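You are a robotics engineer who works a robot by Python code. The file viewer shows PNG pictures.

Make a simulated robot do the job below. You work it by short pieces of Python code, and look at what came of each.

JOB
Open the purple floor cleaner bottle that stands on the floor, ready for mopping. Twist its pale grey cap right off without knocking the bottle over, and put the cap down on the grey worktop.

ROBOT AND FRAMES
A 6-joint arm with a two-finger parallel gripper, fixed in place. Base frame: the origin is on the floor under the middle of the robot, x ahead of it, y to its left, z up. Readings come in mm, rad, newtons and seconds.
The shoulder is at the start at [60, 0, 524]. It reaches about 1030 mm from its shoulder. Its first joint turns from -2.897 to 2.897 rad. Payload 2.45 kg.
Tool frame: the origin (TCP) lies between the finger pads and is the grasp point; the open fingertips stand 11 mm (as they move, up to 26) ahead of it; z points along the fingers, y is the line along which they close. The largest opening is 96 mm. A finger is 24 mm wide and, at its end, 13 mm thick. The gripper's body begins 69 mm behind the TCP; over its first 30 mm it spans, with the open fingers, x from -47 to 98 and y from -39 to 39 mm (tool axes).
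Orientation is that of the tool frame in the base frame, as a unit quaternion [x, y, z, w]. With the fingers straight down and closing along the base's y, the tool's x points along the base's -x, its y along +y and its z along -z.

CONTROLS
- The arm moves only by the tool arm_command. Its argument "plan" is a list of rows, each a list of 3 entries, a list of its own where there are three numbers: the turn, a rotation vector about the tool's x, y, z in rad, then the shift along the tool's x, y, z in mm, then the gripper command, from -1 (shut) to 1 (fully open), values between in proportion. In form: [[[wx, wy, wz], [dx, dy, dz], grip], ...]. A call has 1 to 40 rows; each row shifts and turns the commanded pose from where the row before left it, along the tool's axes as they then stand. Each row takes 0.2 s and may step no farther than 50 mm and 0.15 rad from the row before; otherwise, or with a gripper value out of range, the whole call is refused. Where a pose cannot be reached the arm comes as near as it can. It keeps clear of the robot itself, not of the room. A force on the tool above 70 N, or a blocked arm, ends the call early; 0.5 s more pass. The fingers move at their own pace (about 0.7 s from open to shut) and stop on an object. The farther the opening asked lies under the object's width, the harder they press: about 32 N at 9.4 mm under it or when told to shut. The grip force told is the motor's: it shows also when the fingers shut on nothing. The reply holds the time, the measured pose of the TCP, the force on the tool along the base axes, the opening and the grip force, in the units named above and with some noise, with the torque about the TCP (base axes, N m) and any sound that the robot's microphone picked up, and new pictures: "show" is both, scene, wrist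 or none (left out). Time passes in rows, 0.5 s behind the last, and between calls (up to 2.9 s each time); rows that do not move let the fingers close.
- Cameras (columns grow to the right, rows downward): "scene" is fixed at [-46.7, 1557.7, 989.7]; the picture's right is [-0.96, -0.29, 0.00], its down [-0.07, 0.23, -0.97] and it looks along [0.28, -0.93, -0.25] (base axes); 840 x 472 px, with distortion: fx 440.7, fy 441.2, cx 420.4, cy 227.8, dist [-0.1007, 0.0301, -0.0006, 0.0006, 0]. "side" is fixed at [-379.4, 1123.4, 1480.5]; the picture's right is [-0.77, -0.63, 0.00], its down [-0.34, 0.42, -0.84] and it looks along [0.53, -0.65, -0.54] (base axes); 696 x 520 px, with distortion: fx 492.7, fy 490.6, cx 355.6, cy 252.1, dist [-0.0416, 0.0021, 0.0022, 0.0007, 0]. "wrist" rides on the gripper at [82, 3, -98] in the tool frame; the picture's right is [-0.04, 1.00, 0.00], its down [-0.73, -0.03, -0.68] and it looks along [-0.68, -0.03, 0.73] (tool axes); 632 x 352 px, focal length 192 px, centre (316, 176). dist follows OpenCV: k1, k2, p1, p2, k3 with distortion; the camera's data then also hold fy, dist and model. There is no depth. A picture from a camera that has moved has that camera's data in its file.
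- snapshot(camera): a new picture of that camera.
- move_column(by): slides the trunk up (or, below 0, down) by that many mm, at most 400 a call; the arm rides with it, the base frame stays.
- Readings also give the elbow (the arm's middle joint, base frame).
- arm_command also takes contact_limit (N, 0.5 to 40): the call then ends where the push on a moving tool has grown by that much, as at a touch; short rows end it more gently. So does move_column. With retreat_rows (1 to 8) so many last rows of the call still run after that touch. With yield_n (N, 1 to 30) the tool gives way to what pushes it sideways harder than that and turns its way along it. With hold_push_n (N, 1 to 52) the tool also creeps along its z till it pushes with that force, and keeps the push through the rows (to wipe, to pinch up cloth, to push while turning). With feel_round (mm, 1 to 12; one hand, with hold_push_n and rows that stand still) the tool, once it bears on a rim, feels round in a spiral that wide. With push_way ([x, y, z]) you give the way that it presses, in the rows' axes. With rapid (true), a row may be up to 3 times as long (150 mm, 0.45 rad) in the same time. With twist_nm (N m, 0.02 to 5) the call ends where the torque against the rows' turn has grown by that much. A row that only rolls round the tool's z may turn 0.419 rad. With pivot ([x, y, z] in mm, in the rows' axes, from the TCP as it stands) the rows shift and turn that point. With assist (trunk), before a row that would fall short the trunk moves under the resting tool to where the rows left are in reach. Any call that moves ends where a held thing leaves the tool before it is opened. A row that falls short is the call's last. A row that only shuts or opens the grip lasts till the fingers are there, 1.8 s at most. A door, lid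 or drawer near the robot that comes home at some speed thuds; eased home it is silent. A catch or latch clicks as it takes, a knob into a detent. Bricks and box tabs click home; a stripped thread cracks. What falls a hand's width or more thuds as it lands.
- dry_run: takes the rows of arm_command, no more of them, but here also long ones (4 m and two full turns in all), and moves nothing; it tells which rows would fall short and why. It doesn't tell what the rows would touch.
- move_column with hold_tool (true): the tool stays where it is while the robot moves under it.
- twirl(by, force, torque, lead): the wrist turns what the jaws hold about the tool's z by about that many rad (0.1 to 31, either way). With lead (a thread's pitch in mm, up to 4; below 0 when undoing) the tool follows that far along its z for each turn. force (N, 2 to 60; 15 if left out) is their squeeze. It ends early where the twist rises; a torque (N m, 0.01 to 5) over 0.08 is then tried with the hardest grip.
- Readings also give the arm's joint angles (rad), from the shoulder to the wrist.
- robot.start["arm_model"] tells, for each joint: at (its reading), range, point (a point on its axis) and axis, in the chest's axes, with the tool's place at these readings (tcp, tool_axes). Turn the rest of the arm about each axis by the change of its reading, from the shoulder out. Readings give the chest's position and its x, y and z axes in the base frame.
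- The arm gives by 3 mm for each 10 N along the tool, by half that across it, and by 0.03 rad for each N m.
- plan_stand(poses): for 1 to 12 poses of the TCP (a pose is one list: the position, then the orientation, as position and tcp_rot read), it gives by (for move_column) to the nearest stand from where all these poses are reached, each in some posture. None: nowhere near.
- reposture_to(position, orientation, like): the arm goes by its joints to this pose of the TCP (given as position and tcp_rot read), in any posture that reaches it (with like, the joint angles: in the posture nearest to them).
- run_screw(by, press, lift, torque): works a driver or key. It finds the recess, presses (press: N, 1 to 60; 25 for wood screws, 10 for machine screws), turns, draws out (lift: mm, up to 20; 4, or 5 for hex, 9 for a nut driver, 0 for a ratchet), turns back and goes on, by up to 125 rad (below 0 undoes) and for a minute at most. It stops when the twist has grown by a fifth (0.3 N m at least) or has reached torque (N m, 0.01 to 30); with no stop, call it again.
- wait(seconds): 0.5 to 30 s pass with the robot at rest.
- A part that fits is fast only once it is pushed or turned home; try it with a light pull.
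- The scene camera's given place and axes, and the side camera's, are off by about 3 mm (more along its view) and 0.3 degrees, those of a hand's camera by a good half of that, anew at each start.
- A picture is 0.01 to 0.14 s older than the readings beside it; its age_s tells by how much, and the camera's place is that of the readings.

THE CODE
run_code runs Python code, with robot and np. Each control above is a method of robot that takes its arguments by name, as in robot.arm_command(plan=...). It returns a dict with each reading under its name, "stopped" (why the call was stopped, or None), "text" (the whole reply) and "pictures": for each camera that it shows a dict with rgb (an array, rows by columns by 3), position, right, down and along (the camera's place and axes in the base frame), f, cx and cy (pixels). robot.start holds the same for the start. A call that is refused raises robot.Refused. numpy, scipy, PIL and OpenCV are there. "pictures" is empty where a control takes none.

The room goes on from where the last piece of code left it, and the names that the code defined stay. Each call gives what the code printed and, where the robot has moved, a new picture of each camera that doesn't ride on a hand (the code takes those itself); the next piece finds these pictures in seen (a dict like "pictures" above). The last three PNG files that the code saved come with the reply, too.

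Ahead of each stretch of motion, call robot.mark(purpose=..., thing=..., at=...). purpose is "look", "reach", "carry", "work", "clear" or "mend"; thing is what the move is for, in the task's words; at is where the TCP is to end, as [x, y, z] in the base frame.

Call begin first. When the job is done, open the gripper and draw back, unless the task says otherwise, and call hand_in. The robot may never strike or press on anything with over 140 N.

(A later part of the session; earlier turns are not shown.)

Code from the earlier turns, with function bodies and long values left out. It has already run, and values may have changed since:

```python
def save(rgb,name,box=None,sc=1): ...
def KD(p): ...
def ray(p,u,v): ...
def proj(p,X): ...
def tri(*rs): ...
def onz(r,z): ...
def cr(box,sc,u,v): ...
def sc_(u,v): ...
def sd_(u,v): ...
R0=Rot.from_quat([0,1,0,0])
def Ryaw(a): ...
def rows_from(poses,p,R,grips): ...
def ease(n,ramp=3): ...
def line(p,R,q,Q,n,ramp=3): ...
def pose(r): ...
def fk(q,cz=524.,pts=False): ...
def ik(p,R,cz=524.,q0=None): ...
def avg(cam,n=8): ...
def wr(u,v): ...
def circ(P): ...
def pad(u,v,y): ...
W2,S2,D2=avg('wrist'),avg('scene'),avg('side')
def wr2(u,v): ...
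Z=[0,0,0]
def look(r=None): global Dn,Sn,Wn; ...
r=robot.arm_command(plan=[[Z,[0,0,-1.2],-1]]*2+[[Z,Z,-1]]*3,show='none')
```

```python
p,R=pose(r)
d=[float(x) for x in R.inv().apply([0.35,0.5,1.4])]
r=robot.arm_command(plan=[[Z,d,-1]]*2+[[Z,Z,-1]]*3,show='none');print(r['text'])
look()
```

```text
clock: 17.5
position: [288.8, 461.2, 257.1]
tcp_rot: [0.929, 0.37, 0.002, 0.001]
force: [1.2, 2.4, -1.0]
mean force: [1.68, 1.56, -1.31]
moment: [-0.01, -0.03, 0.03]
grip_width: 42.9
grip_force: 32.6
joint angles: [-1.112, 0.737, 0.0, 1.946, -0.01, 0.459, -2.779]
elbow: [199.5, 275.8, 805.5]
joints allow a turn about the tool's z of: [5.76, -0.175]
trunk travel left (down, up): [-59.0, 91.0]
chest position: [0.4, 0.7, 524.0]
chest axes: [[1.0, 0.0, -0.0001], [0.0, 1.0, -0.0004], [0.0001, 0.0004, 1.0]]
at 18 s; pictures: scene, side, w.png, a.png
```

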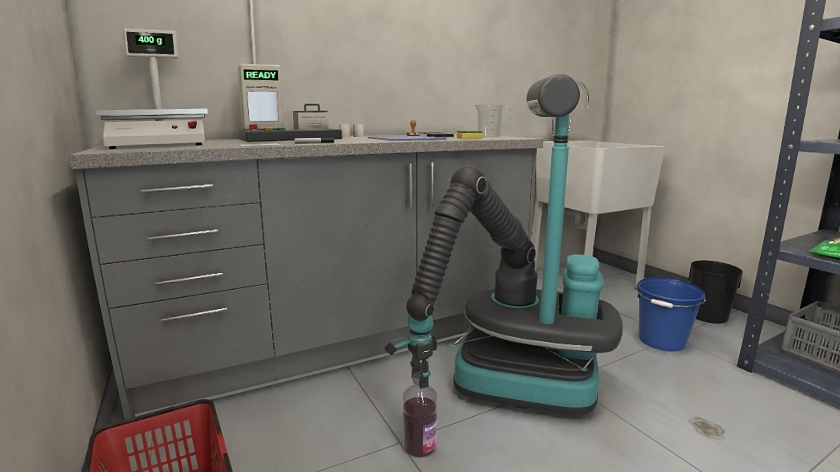

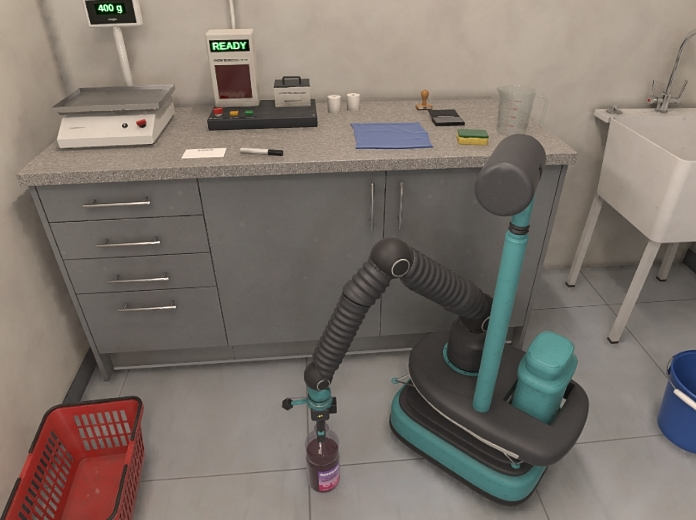

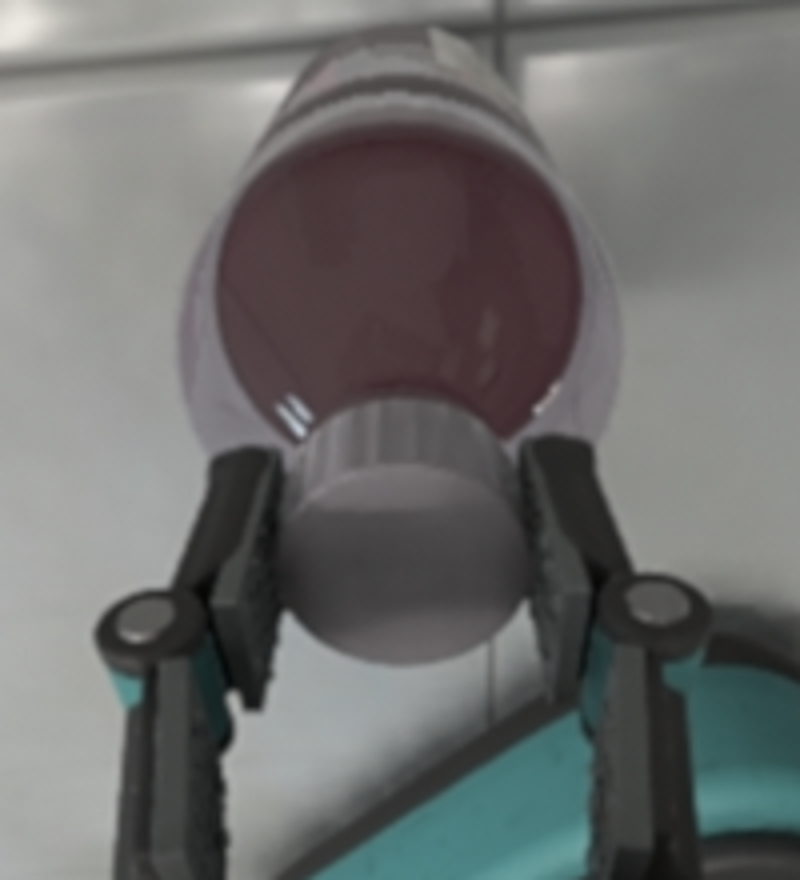

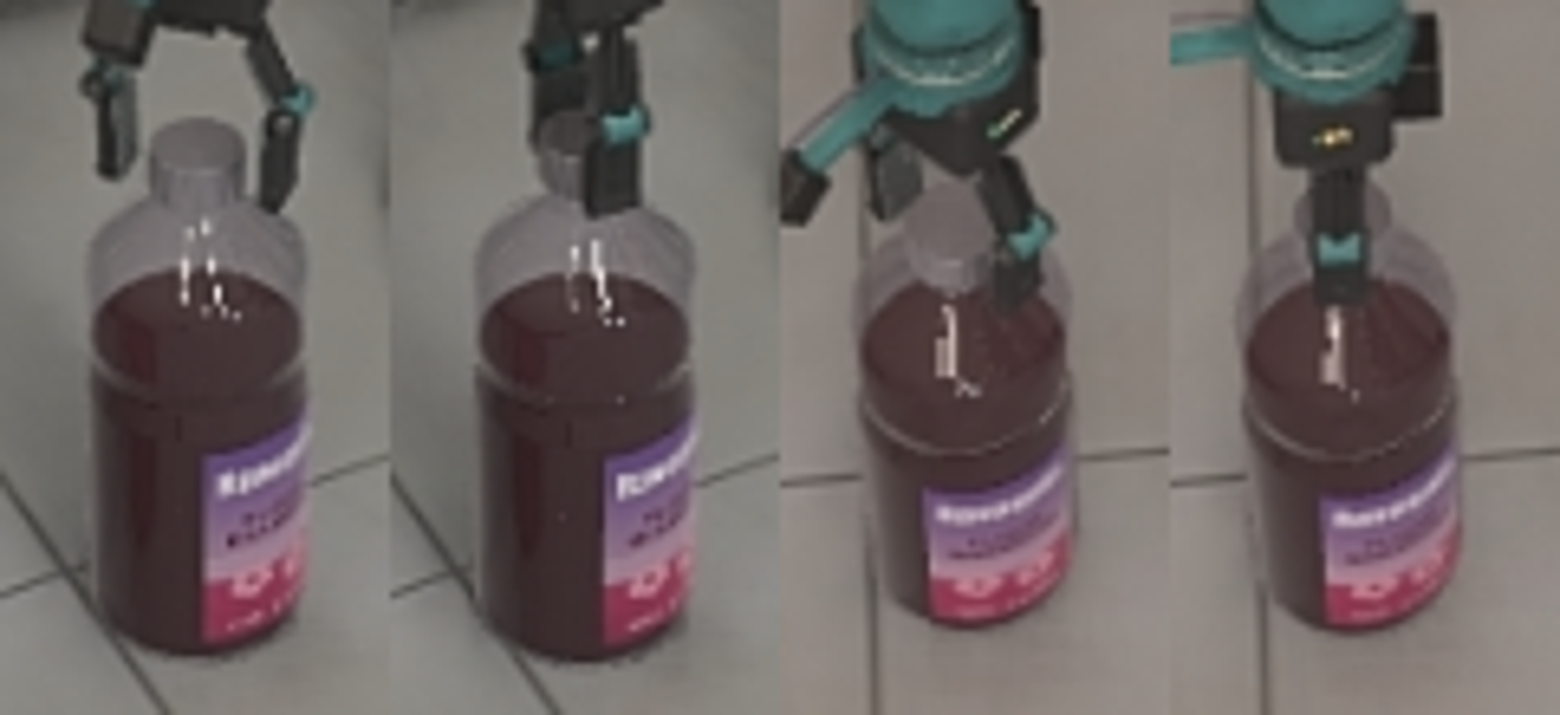

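```python
p,R=pose(r)
robot.mark(purpose='carry',thing='pale grey cap',at=[612,30,931])
pl=[[Z,[float(x) for x in R.inv().apply(v)],-1] for v in ([1.0,1.0,2],[0.6,0.6,3],[0,0,5],[0,0,5],[0,0,5],[0,0,5],[0,0,5])]
r=robot.arm_command(plan=pl,contact_limit=6,show='none');print(r['text'])
look()
```

```text
clock: 19.9
position: [292.2, 461.4, 286.1]
tcp_rot: [0.929, 0.37, 0.002, 0.002]
force: [-0.7, -1.0, 0.0]
moment: [0.02, 0.02, 0.02]
grip_width: 42.9
grip_force: 31.7
joint angles: [-1.108, 0.681, 0.0, 1.948, -0.009, 0.515, -2.782]
elbow: [190.2, 261.3, 821.2]
joints allow a turn about the tool's z of: [5.76, -0.175]
trunk travel left (down, up): [-59.0, 91.0]
chest position: [0.4, 0.7, 524.0]
chest axes: [[1.0, 0.0, -0.0001], [0.0, 1.0, -0.0004], [0.0001, 0.0004, 1.0]]
at 20 s; pictures: scene, side, w.png, a.png
```

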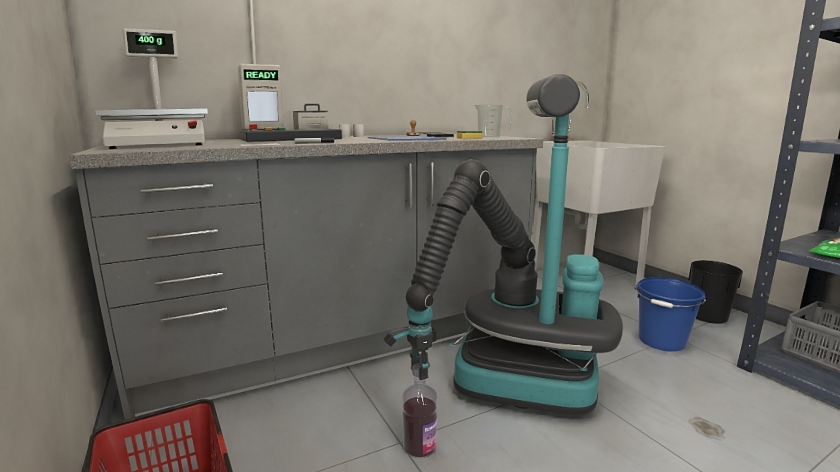

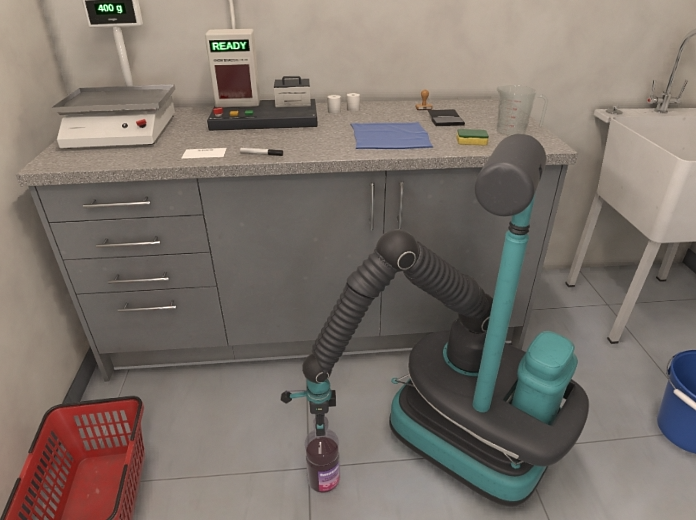

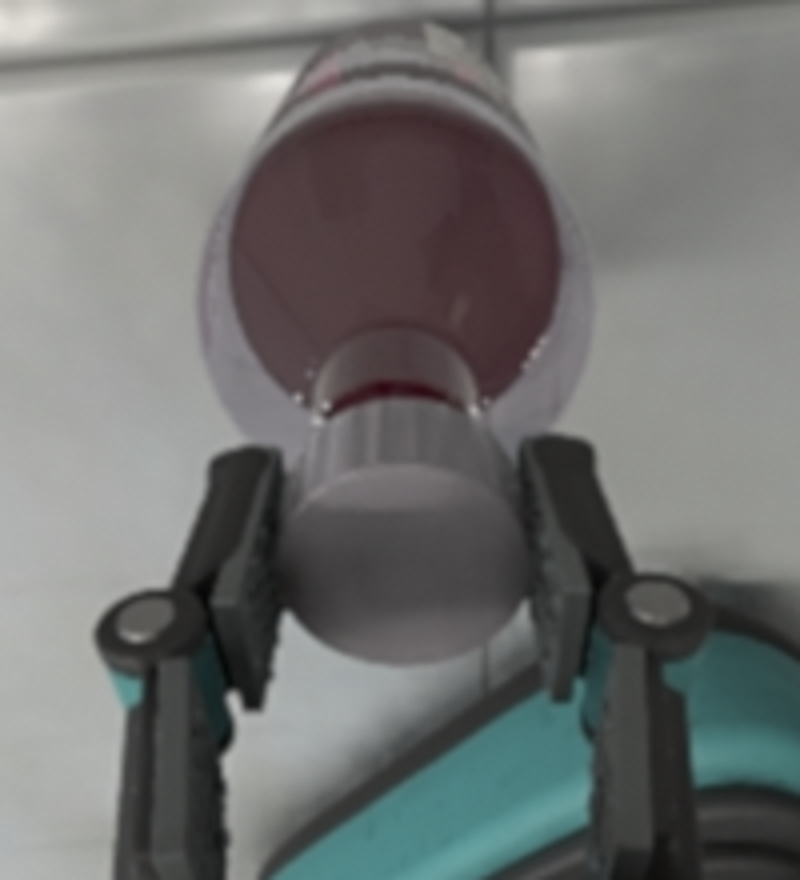

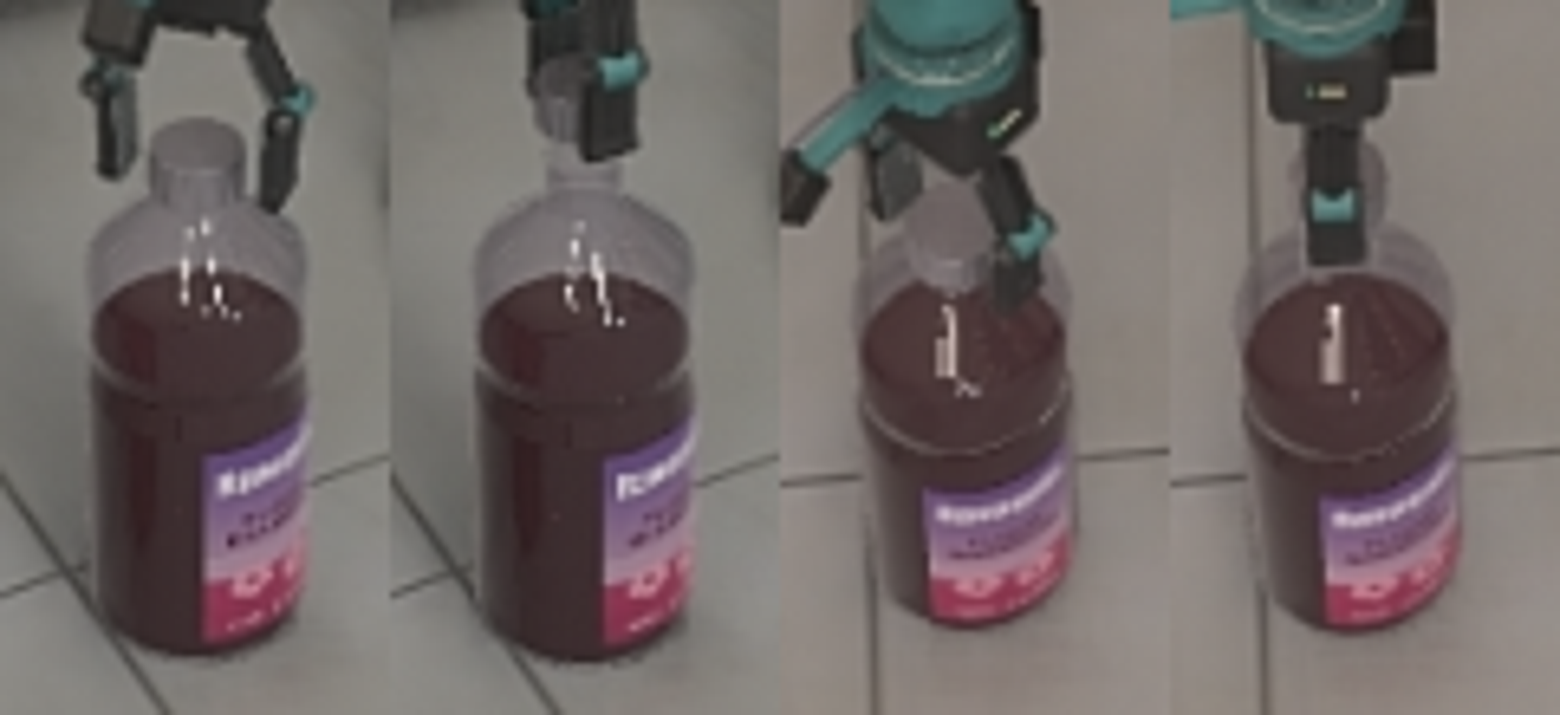

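```python
r=robot.move_column(by=90);print(r['text'])
from scipy.interpolate import CubicSpline, PchipInterpolator
def curve(pts,n,ramp=3):
    pts=np.array(pts,float);u=np.r_[0,np.cumsum(np.linalg.norm(np.diff(pts,axis=0),axis=1))]
    c=PchipInterpolator(u,pts)(np.linspace(0,u[-1],600));L=np.r_[0,np.cumsum(np.linalg.norm(np.diff(c,axis=0),axis=1))]
    t=ease(n,ramp);return np.stack([np.interp(t*L[-1],L,c[:,k]) for k in range(3)],1),t
p,R=pose(r)
P,t=curve([p,[320,380,680],[375,250,915],[440,150,966],[520,82,966],[598,25,947]],28,4)
az=np.arctan2(P[:,1],P[:,0]-60);az0=np.arctan2(p[1],p[0]-60)
yaw0=(R*R0.inv()).as_rotvec()[2]%(2*np.pi)
ps=[(q,Ryaw(yaw0+(a-az0)-0.15*k)) for q,a,k in zip(P,az,t)]
q=np.array(r['joint angles'])
for a,Q in ps:
    q,e=ik(a,Q,r['chest position'][2],q);print(a.round(),round(a[0]*.699-a[1]*.715),q,e)
pl=rows_from(ps,p,R,-1)
print(max(np.linalg.norm(x[1]) for x in pl),max(np.linalg.norm(x[0]) for x in pl))
print(robot.dry_run(plan=pl+[[Z,[0,0,25],-1]])['text'])
```

```text
clock: 21.6
position: [291.4, 461.4, 375.0]
tcp_rot: [0.929, 0.37, 0.002, 0.001]
force: [0.3, -0.8, -0.9]
moment: [0.0, 0.0, 0.0]
grip_width: 42.9
grip_force: 32.1
joint angles: [-1.108, 0.682, 0.0, 1.948, -0.009, 0.511, -2.784]
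elbow: [192.0, 265.4, 912.8]
trunk travel left (down, up): [-149.0, 1.0]
chest position: [0.1, 0.6, 614.4]
chest axes: [[1.0, 0.0, 0.0], [0.0, 1.0, -0.0003], [0.0, 0.0003, 1.0]]
[292. 460. 383.] -125 [-1.105  0.664  0.     1.954 -0.     0.524 -2.792] 0.0
[292. 458. 400.] -123 [-1.101  0.628  0.     1.961 -0.     0.553 -2.789] 0.0
[294. 453. 425.] -119 [-1.095  0.576  0.     1.968 -0.     0.598 -2.785] 0.0
[296. 447. 458.] -113 [-1.085  0.508  0.     1.974 -0.     0.66  -2.78 ] 0.0
[299. 438. 495.] -105 [-1.072  0.434  0.     1.974 -0.     0.734 -2.774] 0.0
[302. 428. 532.] -95 [-1.057  0.364  0.     1.967 -0.     0.811 -2.767] 0.0
[306. 418. 568.] -85 [-1.039  0.298  0.     1.953 -0.     0.89  -2.761] 0.0
[310. 407. 604.] -74 [-1.019  0.238  0.     1.932 -0.     0.972 -2.755] 0.0
[315. 394. 640.] -62 [-0.998  0.183  0.     1.904 -0.     1.055 -2.749] 0.0
[319. 382. 676.] -50 [-0.974  0.134  0.     1.868 -0.     1.139 -2.743] 0.0
[324. 368. 711.] -37 [-0.948  0.091  0.     1.826 -0.     1.225 -2.737] 0.0
[330. 354. 746.] -23 [-0.92   0.056  0.     1.776 -0.     1.311 -2.731] 0.0
[336. 339. 780.] -8 [-0.888  0.027  0.     1.719 -0.     1.396 -2.725] 0.0
[342. 323. 814.] 9 [-0.852  0.004  0.     1.657 -0.     1.481 -2.719] 0.0
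[350. 304. 847.] 27 [-0.81  -0.011  0.     1.589 -0.     1.564 -2.713] 0.0
[359. 284. 877.] 48 [-0.76  -0.021  0.     1.519 -0.     1.644 -2.707] 0.0
[370. 260. 905.] 72 [-0.699 -0.024  0.     1.449 -0.     1.717 -2.701] 0.0
[384. 233. 928.] 101 [-0.624 -0.022  0.     1.385 -0.     1.779 -2.695] 0.0
[400. 205. 947.] 133 [-0.541 -0.01   0.     1.32  -0.     1.832 -2.689] 0.0
[420. 176. 961.] 168 [-0.453  0.013  0.     1.256 -0.     1.873 -2.683] 0.0
[443. 146. 966.] 205 [-0.363  0.043  0.     1.206 -0.     1.892 -2.677] 0.0
[471. 120. 966.] 243 [-0.283  0.091  0.     1.149 -0.     1.901 -2.67 ] 0.0
[501.  97. 966.] 281 [-0.215  0.154  0.     1.069 -0.     1.918 -2.664] 0.0
[531.  73. 965.] 319 [-0.153  0.228  0.     0.973 -0.     1.941 -2.658] 0.0
[558.  53. 960.] 352 [-0.105  0.295  0.     0.892 -0.     1.955 -2.653] 0.0
[578.  39. 954.] 376 [-0.074  0.348  0.     0.831 -0.     1.963 -2.649] 0.0
[591.  30. 949.] 392 [-0.055  0.385  0.     0.787 -0.     1.97  -2.646] 0.0
[598.  25. 947.] 400 [-0.045  0.405  0.     0.763 -0.     1.974 -2.645] 0.0
38.07409512909646 0.09556101586523225
every row is in reach
at 22 s; pictures: scene, side
```

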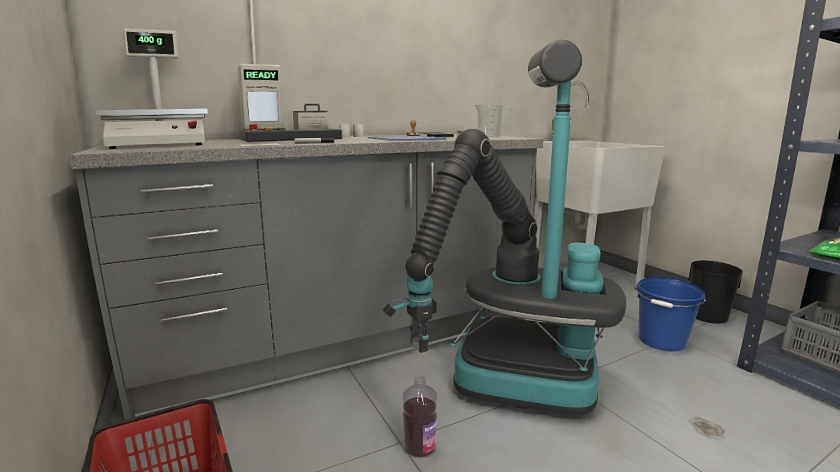

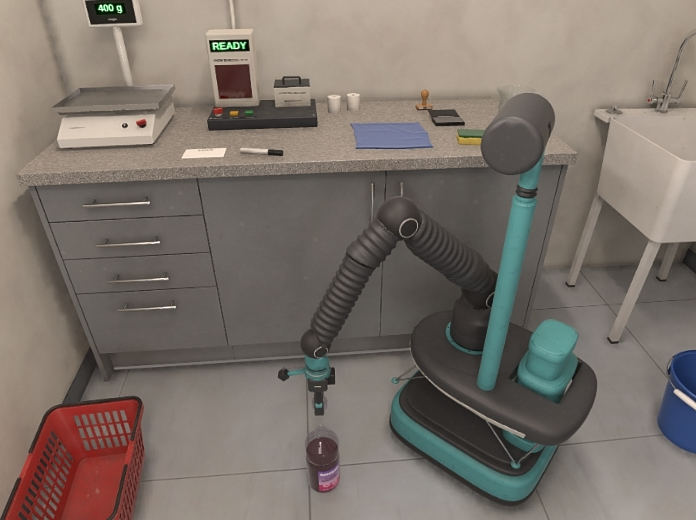

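```python
robot.mark(purpose='carry',thing='pale grey cap',at=[598,25,932])
r=robot.arm_command(plan=pl,show='none');print(r['text'])
def look2():
    global Wn,Sn,Dn
    Wn,Sn,Dn=avg('wrist',3),avg('scene',5),avg('side',5)
    save(Wn['rgb'],'w.png',sc=2.2)
    save(Sn['rgb'],'a.png',(320,95,420,165),10)
    save(Dn['rgb'],'b.png',(280,100,390,185),10)
look2()
```

```text
clock: 27.5
position: [600.0, 24.8, 946.2]
tcp_rot: [0.974, -0.224, -0.003, 0.001]
force: [-0.3, -0.1, 0.0]
moment: [-0.02, -0.03, 0.01]
grip_width: 42.9
grip_force: 31.7
joint angles: [-0.045, 0.417, 0.0, 0.747, 0.002, 1.984, -2.642]
elbow: [263.9, 8.9, 978.0]
joints allow a turn about the tool's z of: [5.585, -0.349]
trunk travel left (down, up): [-149.0, 1.0]
chest position: [0.2, 0.5, 614.4]
chest axes: [[1.0, 0.0, -0.0001], [0.0, 1.0, -0.0001], [0.0001, 0.0001, 1.0]]
at 28 s; pictures: scene, side, w.png, a.png, b.png
```

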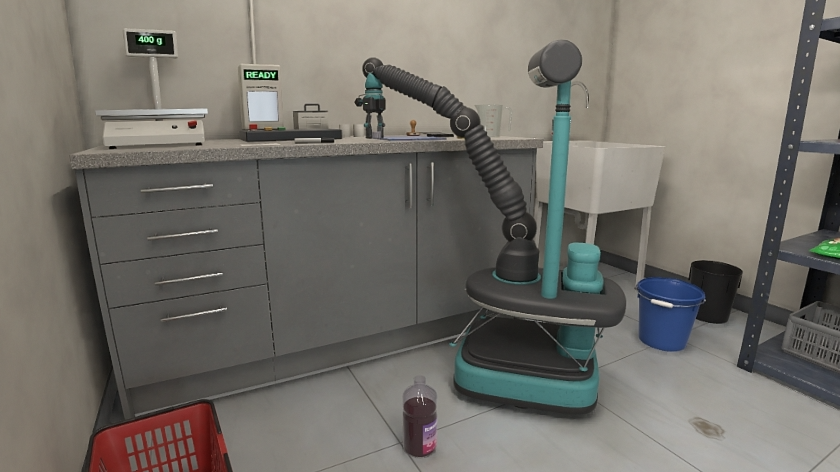

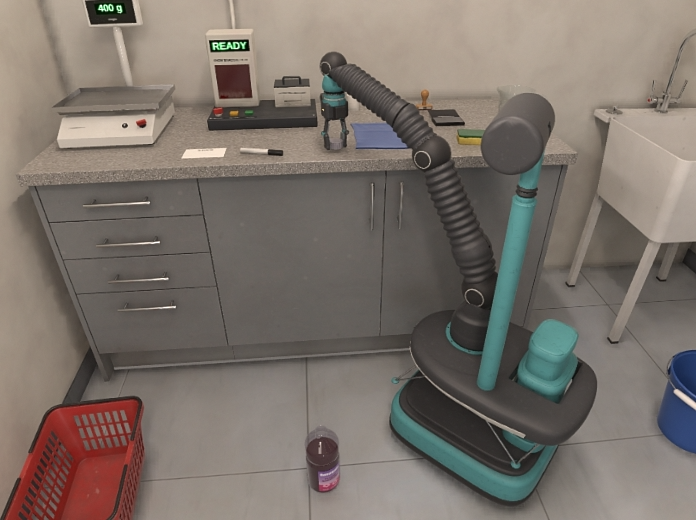

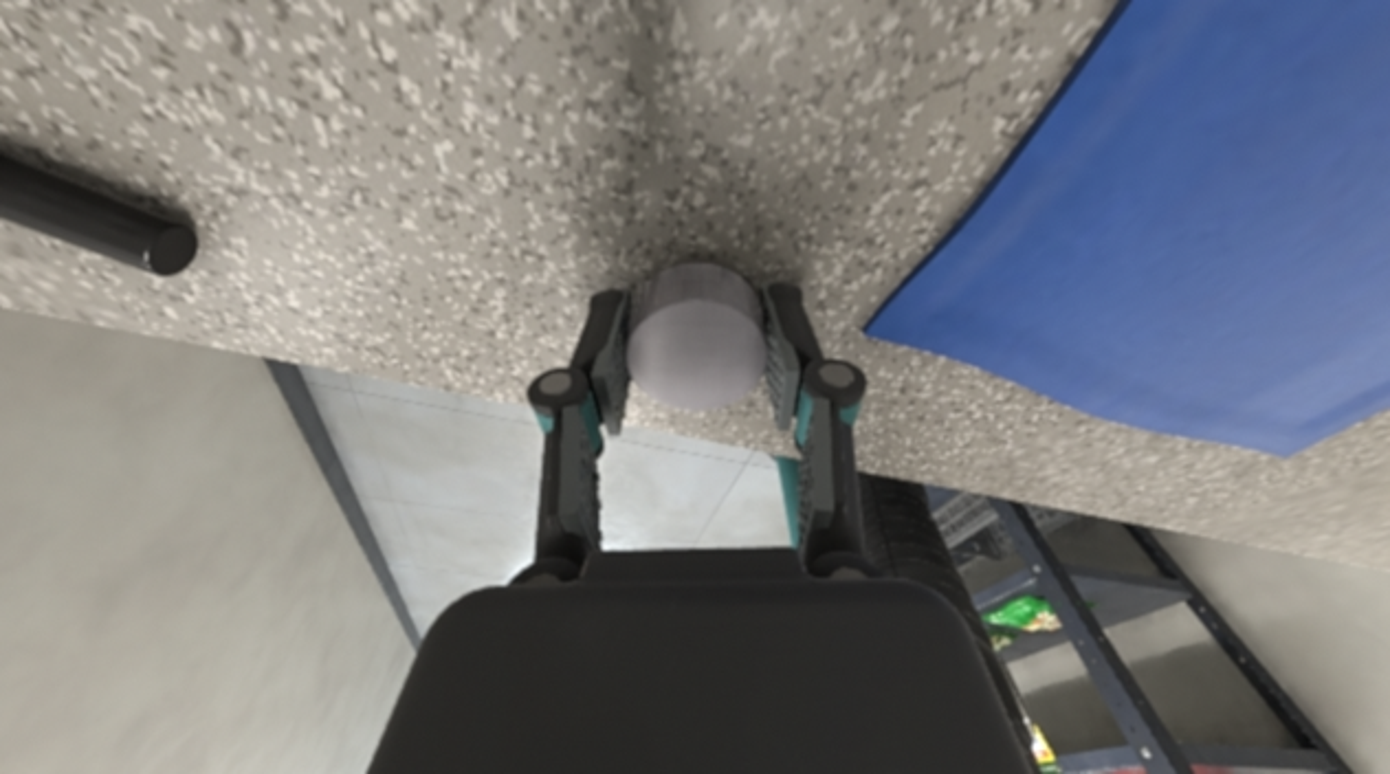

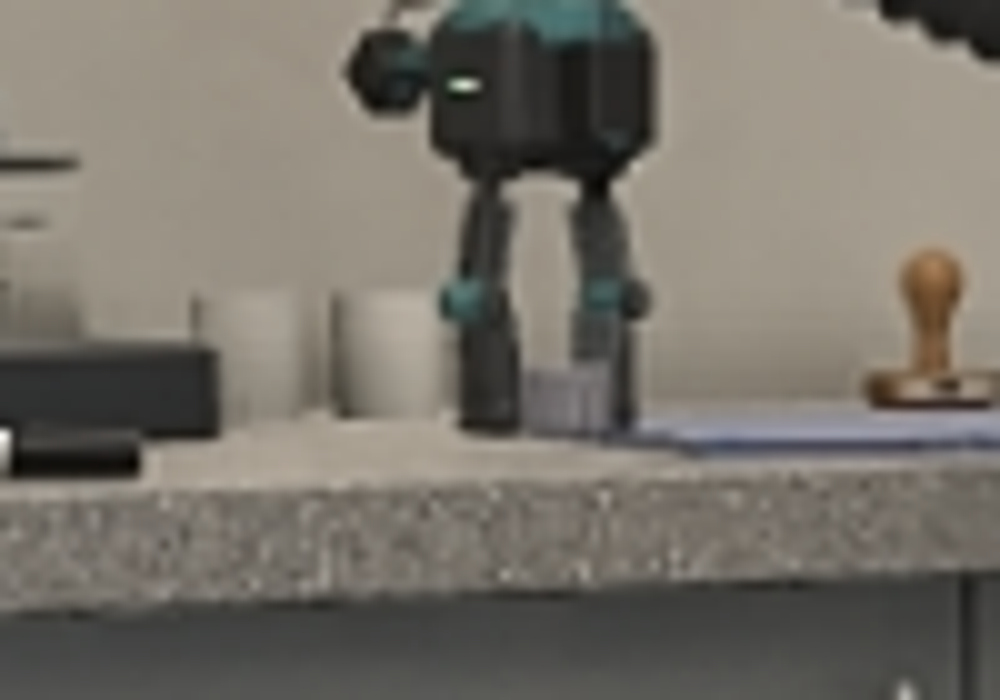

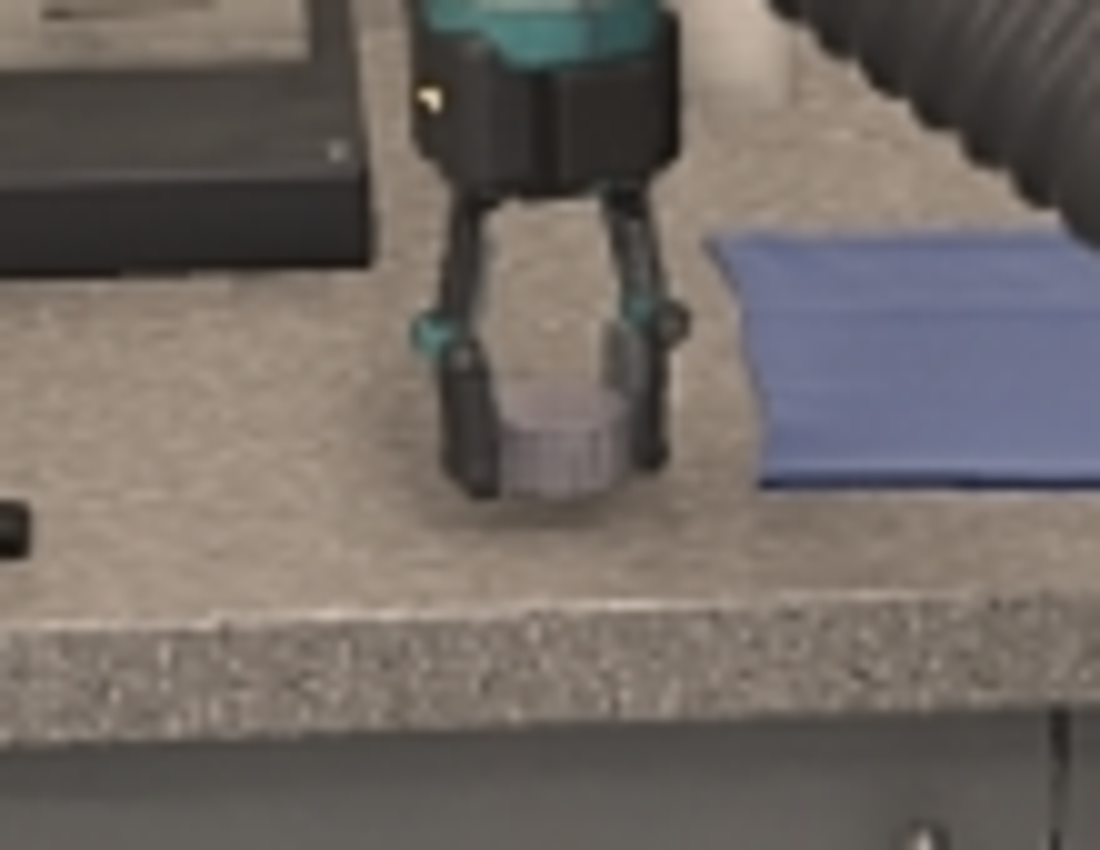

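```python
r=robot.arm_command(plan=[[Z,[0,0,4],-1]]*2+[[Z,[0,0,1.5],-1]]*10,contact_limit=3,show='none');print(r['text'])
look2()
```

```text
clock: 29.3
position: [599.5, 24.5, 935.0]
tcp_rot: [0.974, -0.224, -0.003, 0.0]
force: [-0.6, -0.3, 0.9]
moment: [-0.04, 0.0, 0.01]
grip_width: 42.9
grip_force: 32.2
joint angles: [-0.044, 0.393, 0.0, 0.819, 0.002, 1.936, -2.644]
elbow: [255.7, 11.5, 980.5]
joints allow a turn about the tool's z of: [5.585, -0.349]
trunk travel left (down, up): [-150.0, 0.0]
chest position: [0.1, 0.5, 614.4]
chest axes: [[1.0, 0.0, -0.0001], [0.0, 1.0, -0.0001], [0.0001, 0.0001, 1.0]]
stopped in row 6: the force on the tool changed by as much as was asked; the commanded pose now lies on the row's line, as far along as the tool got
at 29 s; pictures: scene, side, w.png, a.png, b.png
```

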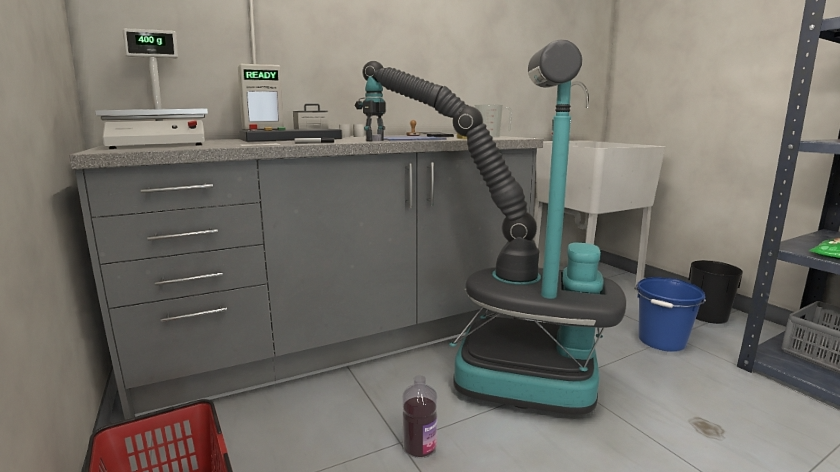

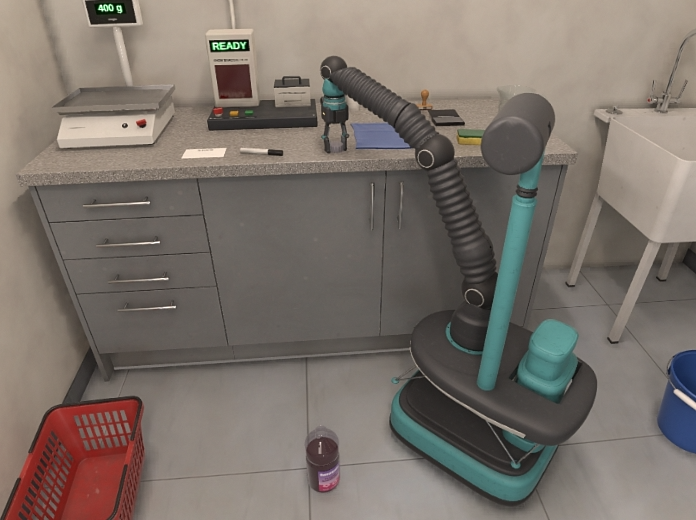

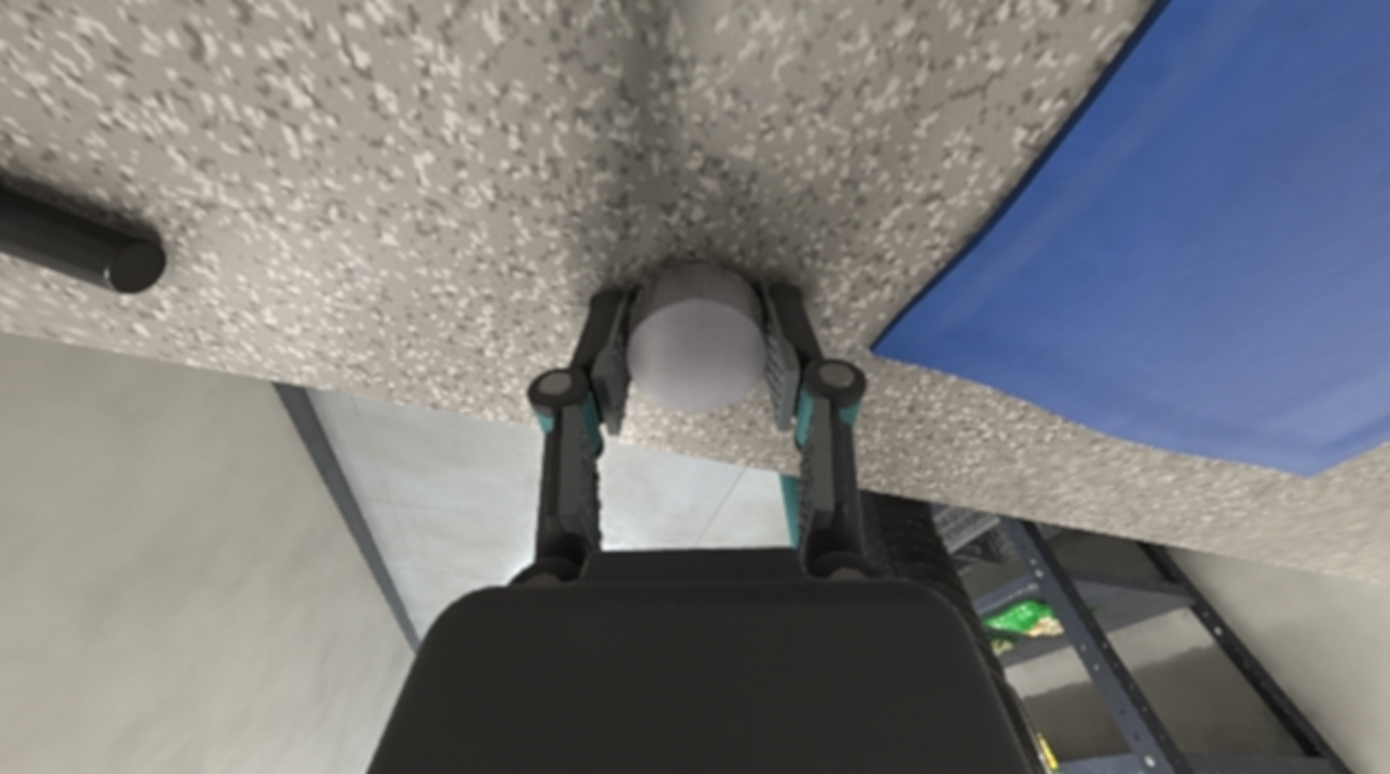

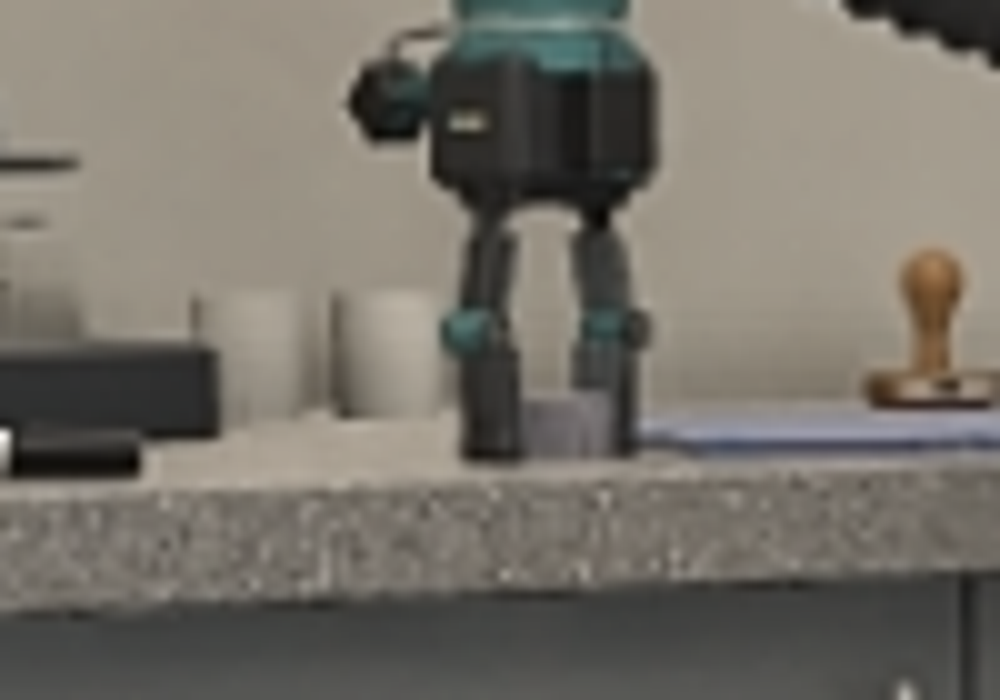

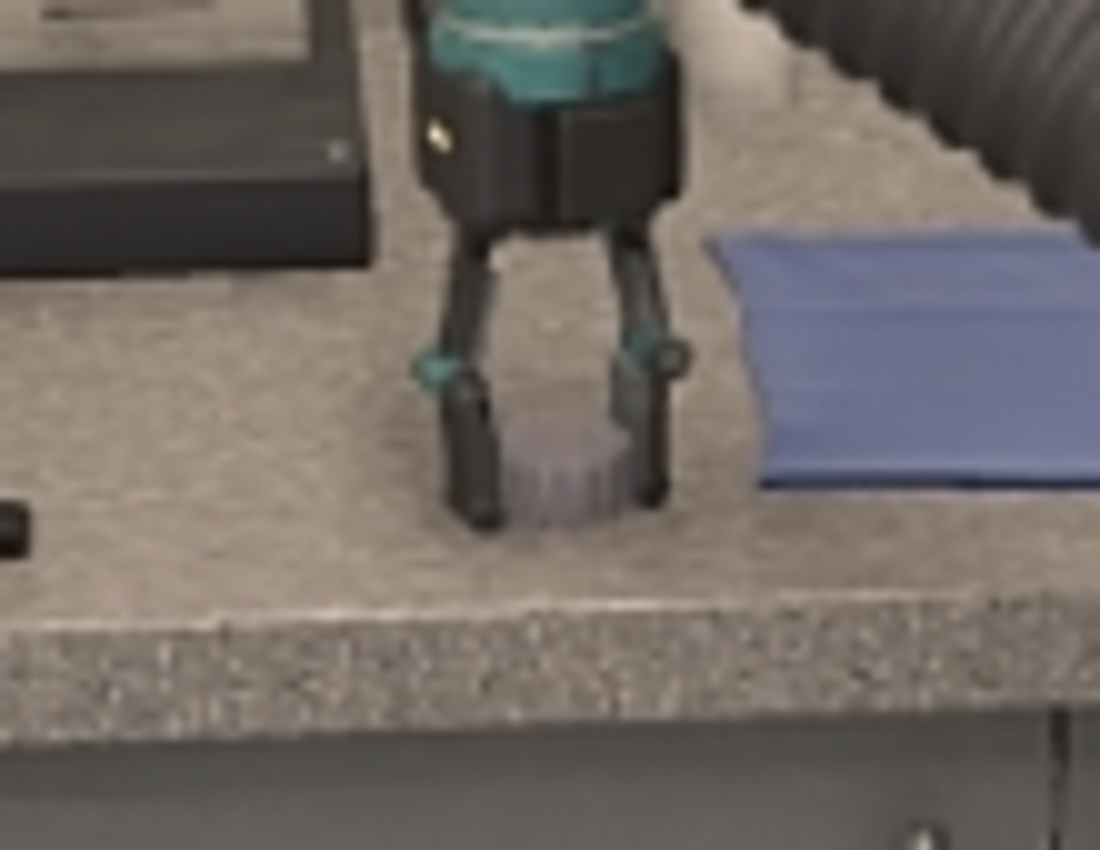

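```python
p,R=pose(r)
b=-R.apply([1,0,0]);b[2]=0
up=np.array([0,0,1.])
P,t=curve([p,p+b*10+up*12,p+b*60+up*33,p+b*150+up*52],9,3)
pl=[[Z,Z,0.65]]+rows_from([(q,R) for q in P],p,R,[0.65,0.65,0.8,1,1,1,1,1,1])
d=robot.dry_run(plan=pl)['text'];print(d,P[-1])
if d.startswith('every row'):
    robot.mark(purpose='clear',thing='pale grey cap',at=[float(x) for x in P[-1]])
    r=robot.arm_command(plan=pl,show='none');print(r['text'])
    look2()
    save(np.hstack([S2['rgb'][355:465,390:450],Sn['rgb'][355:465,390:450],D2['rgb'][395:505,295:355],Dn['rgb'][395:505,295:355]]),'a.png',sc=6.5)
```

```text
every row is in reach [464.57266777  90.02743575 987.        ]
clock: 32.1
position: [462.7, 90.3, 986.6]
tcp_rot: [0.974, -0.225, -0.002, 0.001]
force: [0.7, 0.2, -0.7]
moment: [0.0, -0.01, 0.01]
grip_width: 96.1
grip_force: 0.0
joint angles: [-0.222, 0.08, 0.0, 1.103, 0.0, 1.96, -2.466]
elbow: [132.4, 16.0, 1023.9]
joints allow a turn about the tool's z of: [5.411, -0.524]
trunk travel left (down, up): [-150.0, 0.0]
chest position: [0.2, 0.5, 614.4]
chest axes: [[1.0, 0.0, -0.0001], [0.0, 1.0, -0.0001], [0.0001, 0.0001, 1.0]]
at 32 s; pictures: scene, side, w.png, b.png, a.png
```

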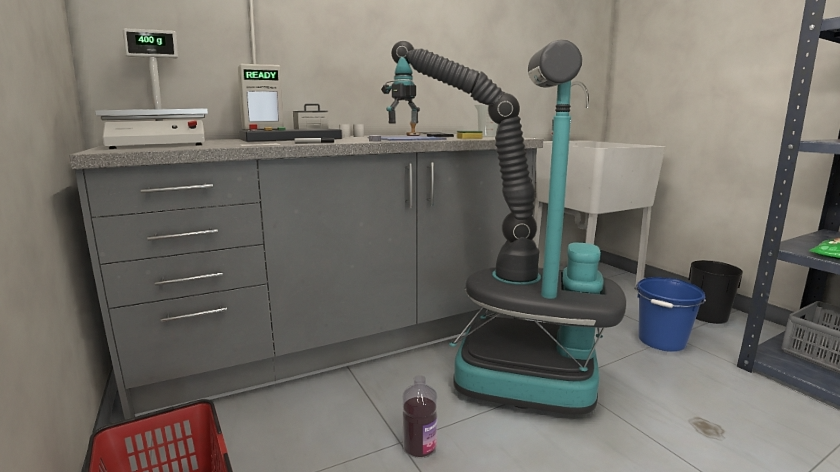

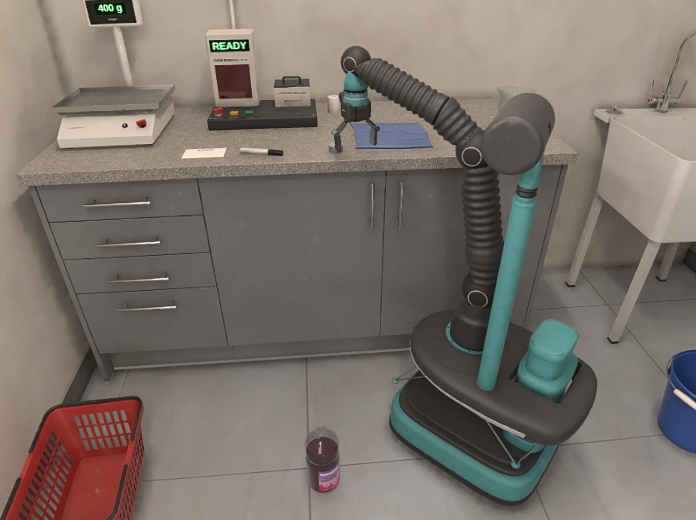

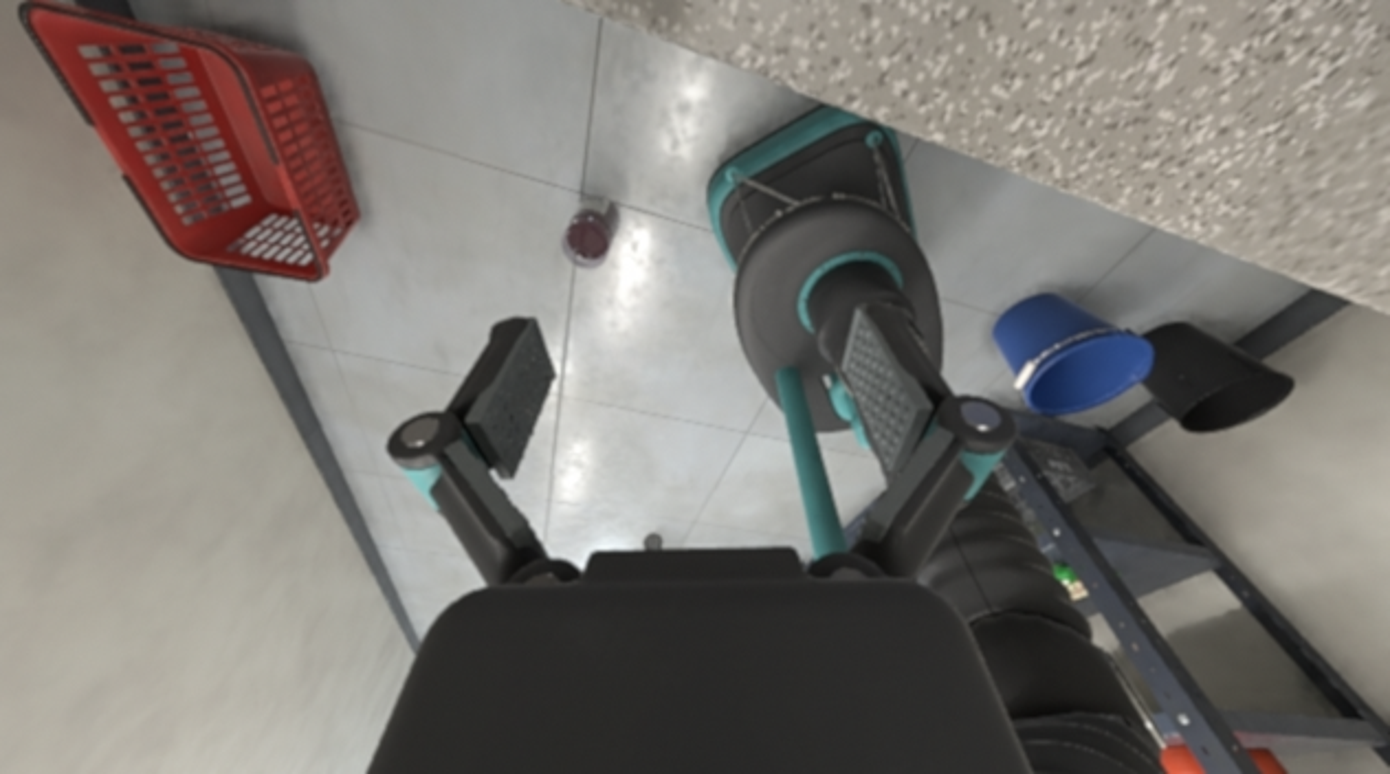

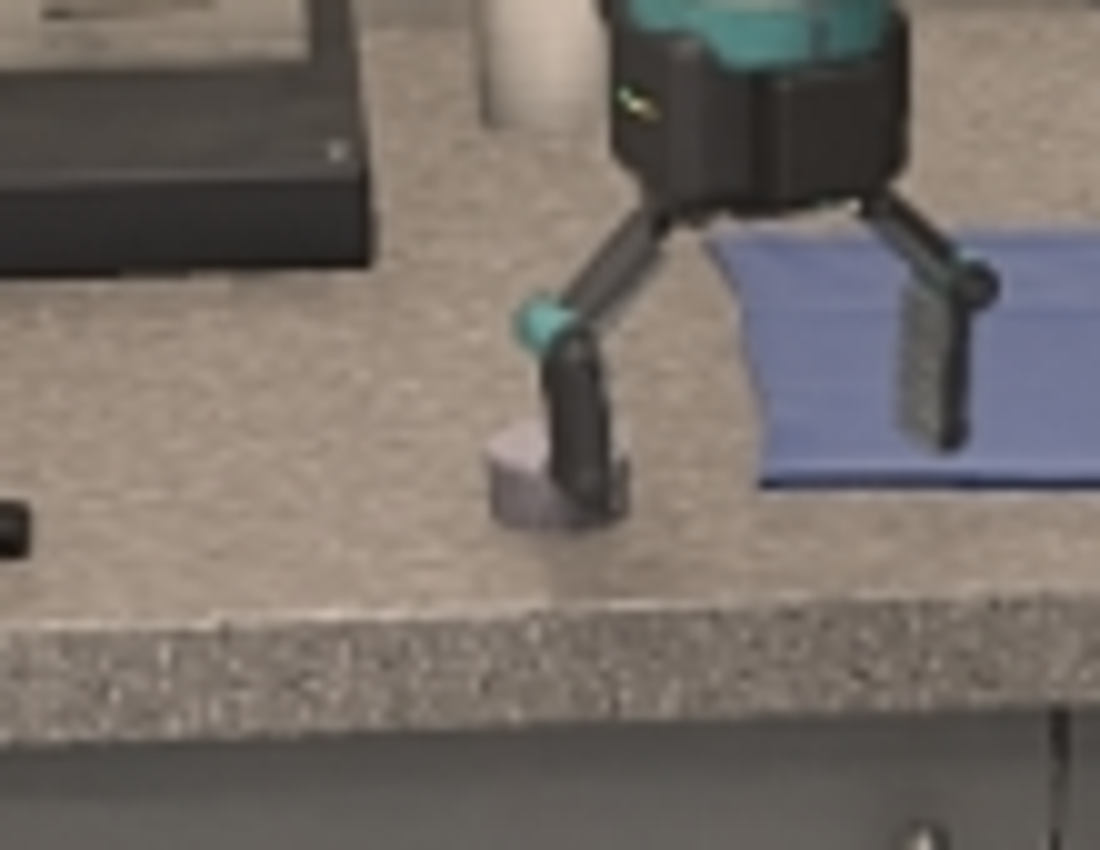

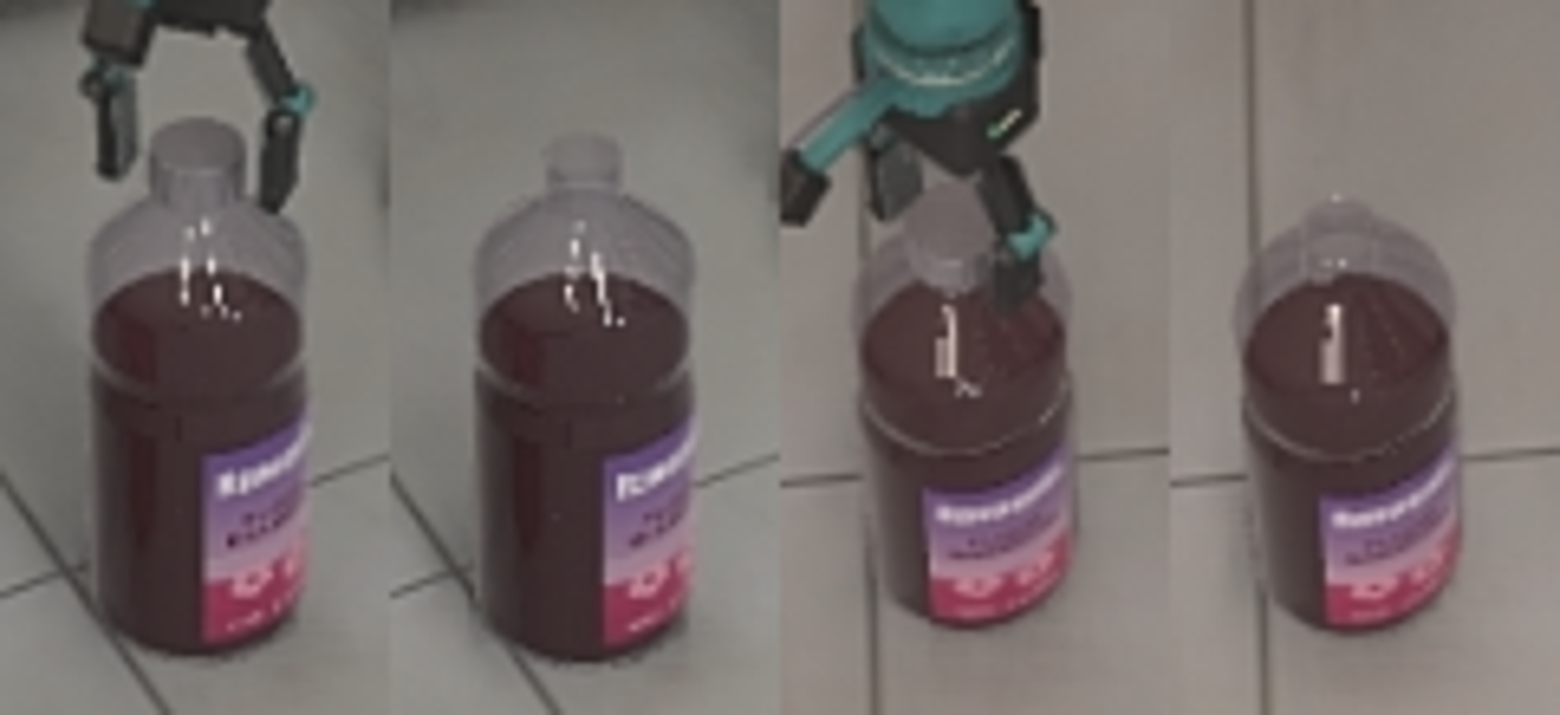

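Request:
hand_in()

```text
Handed in.
```

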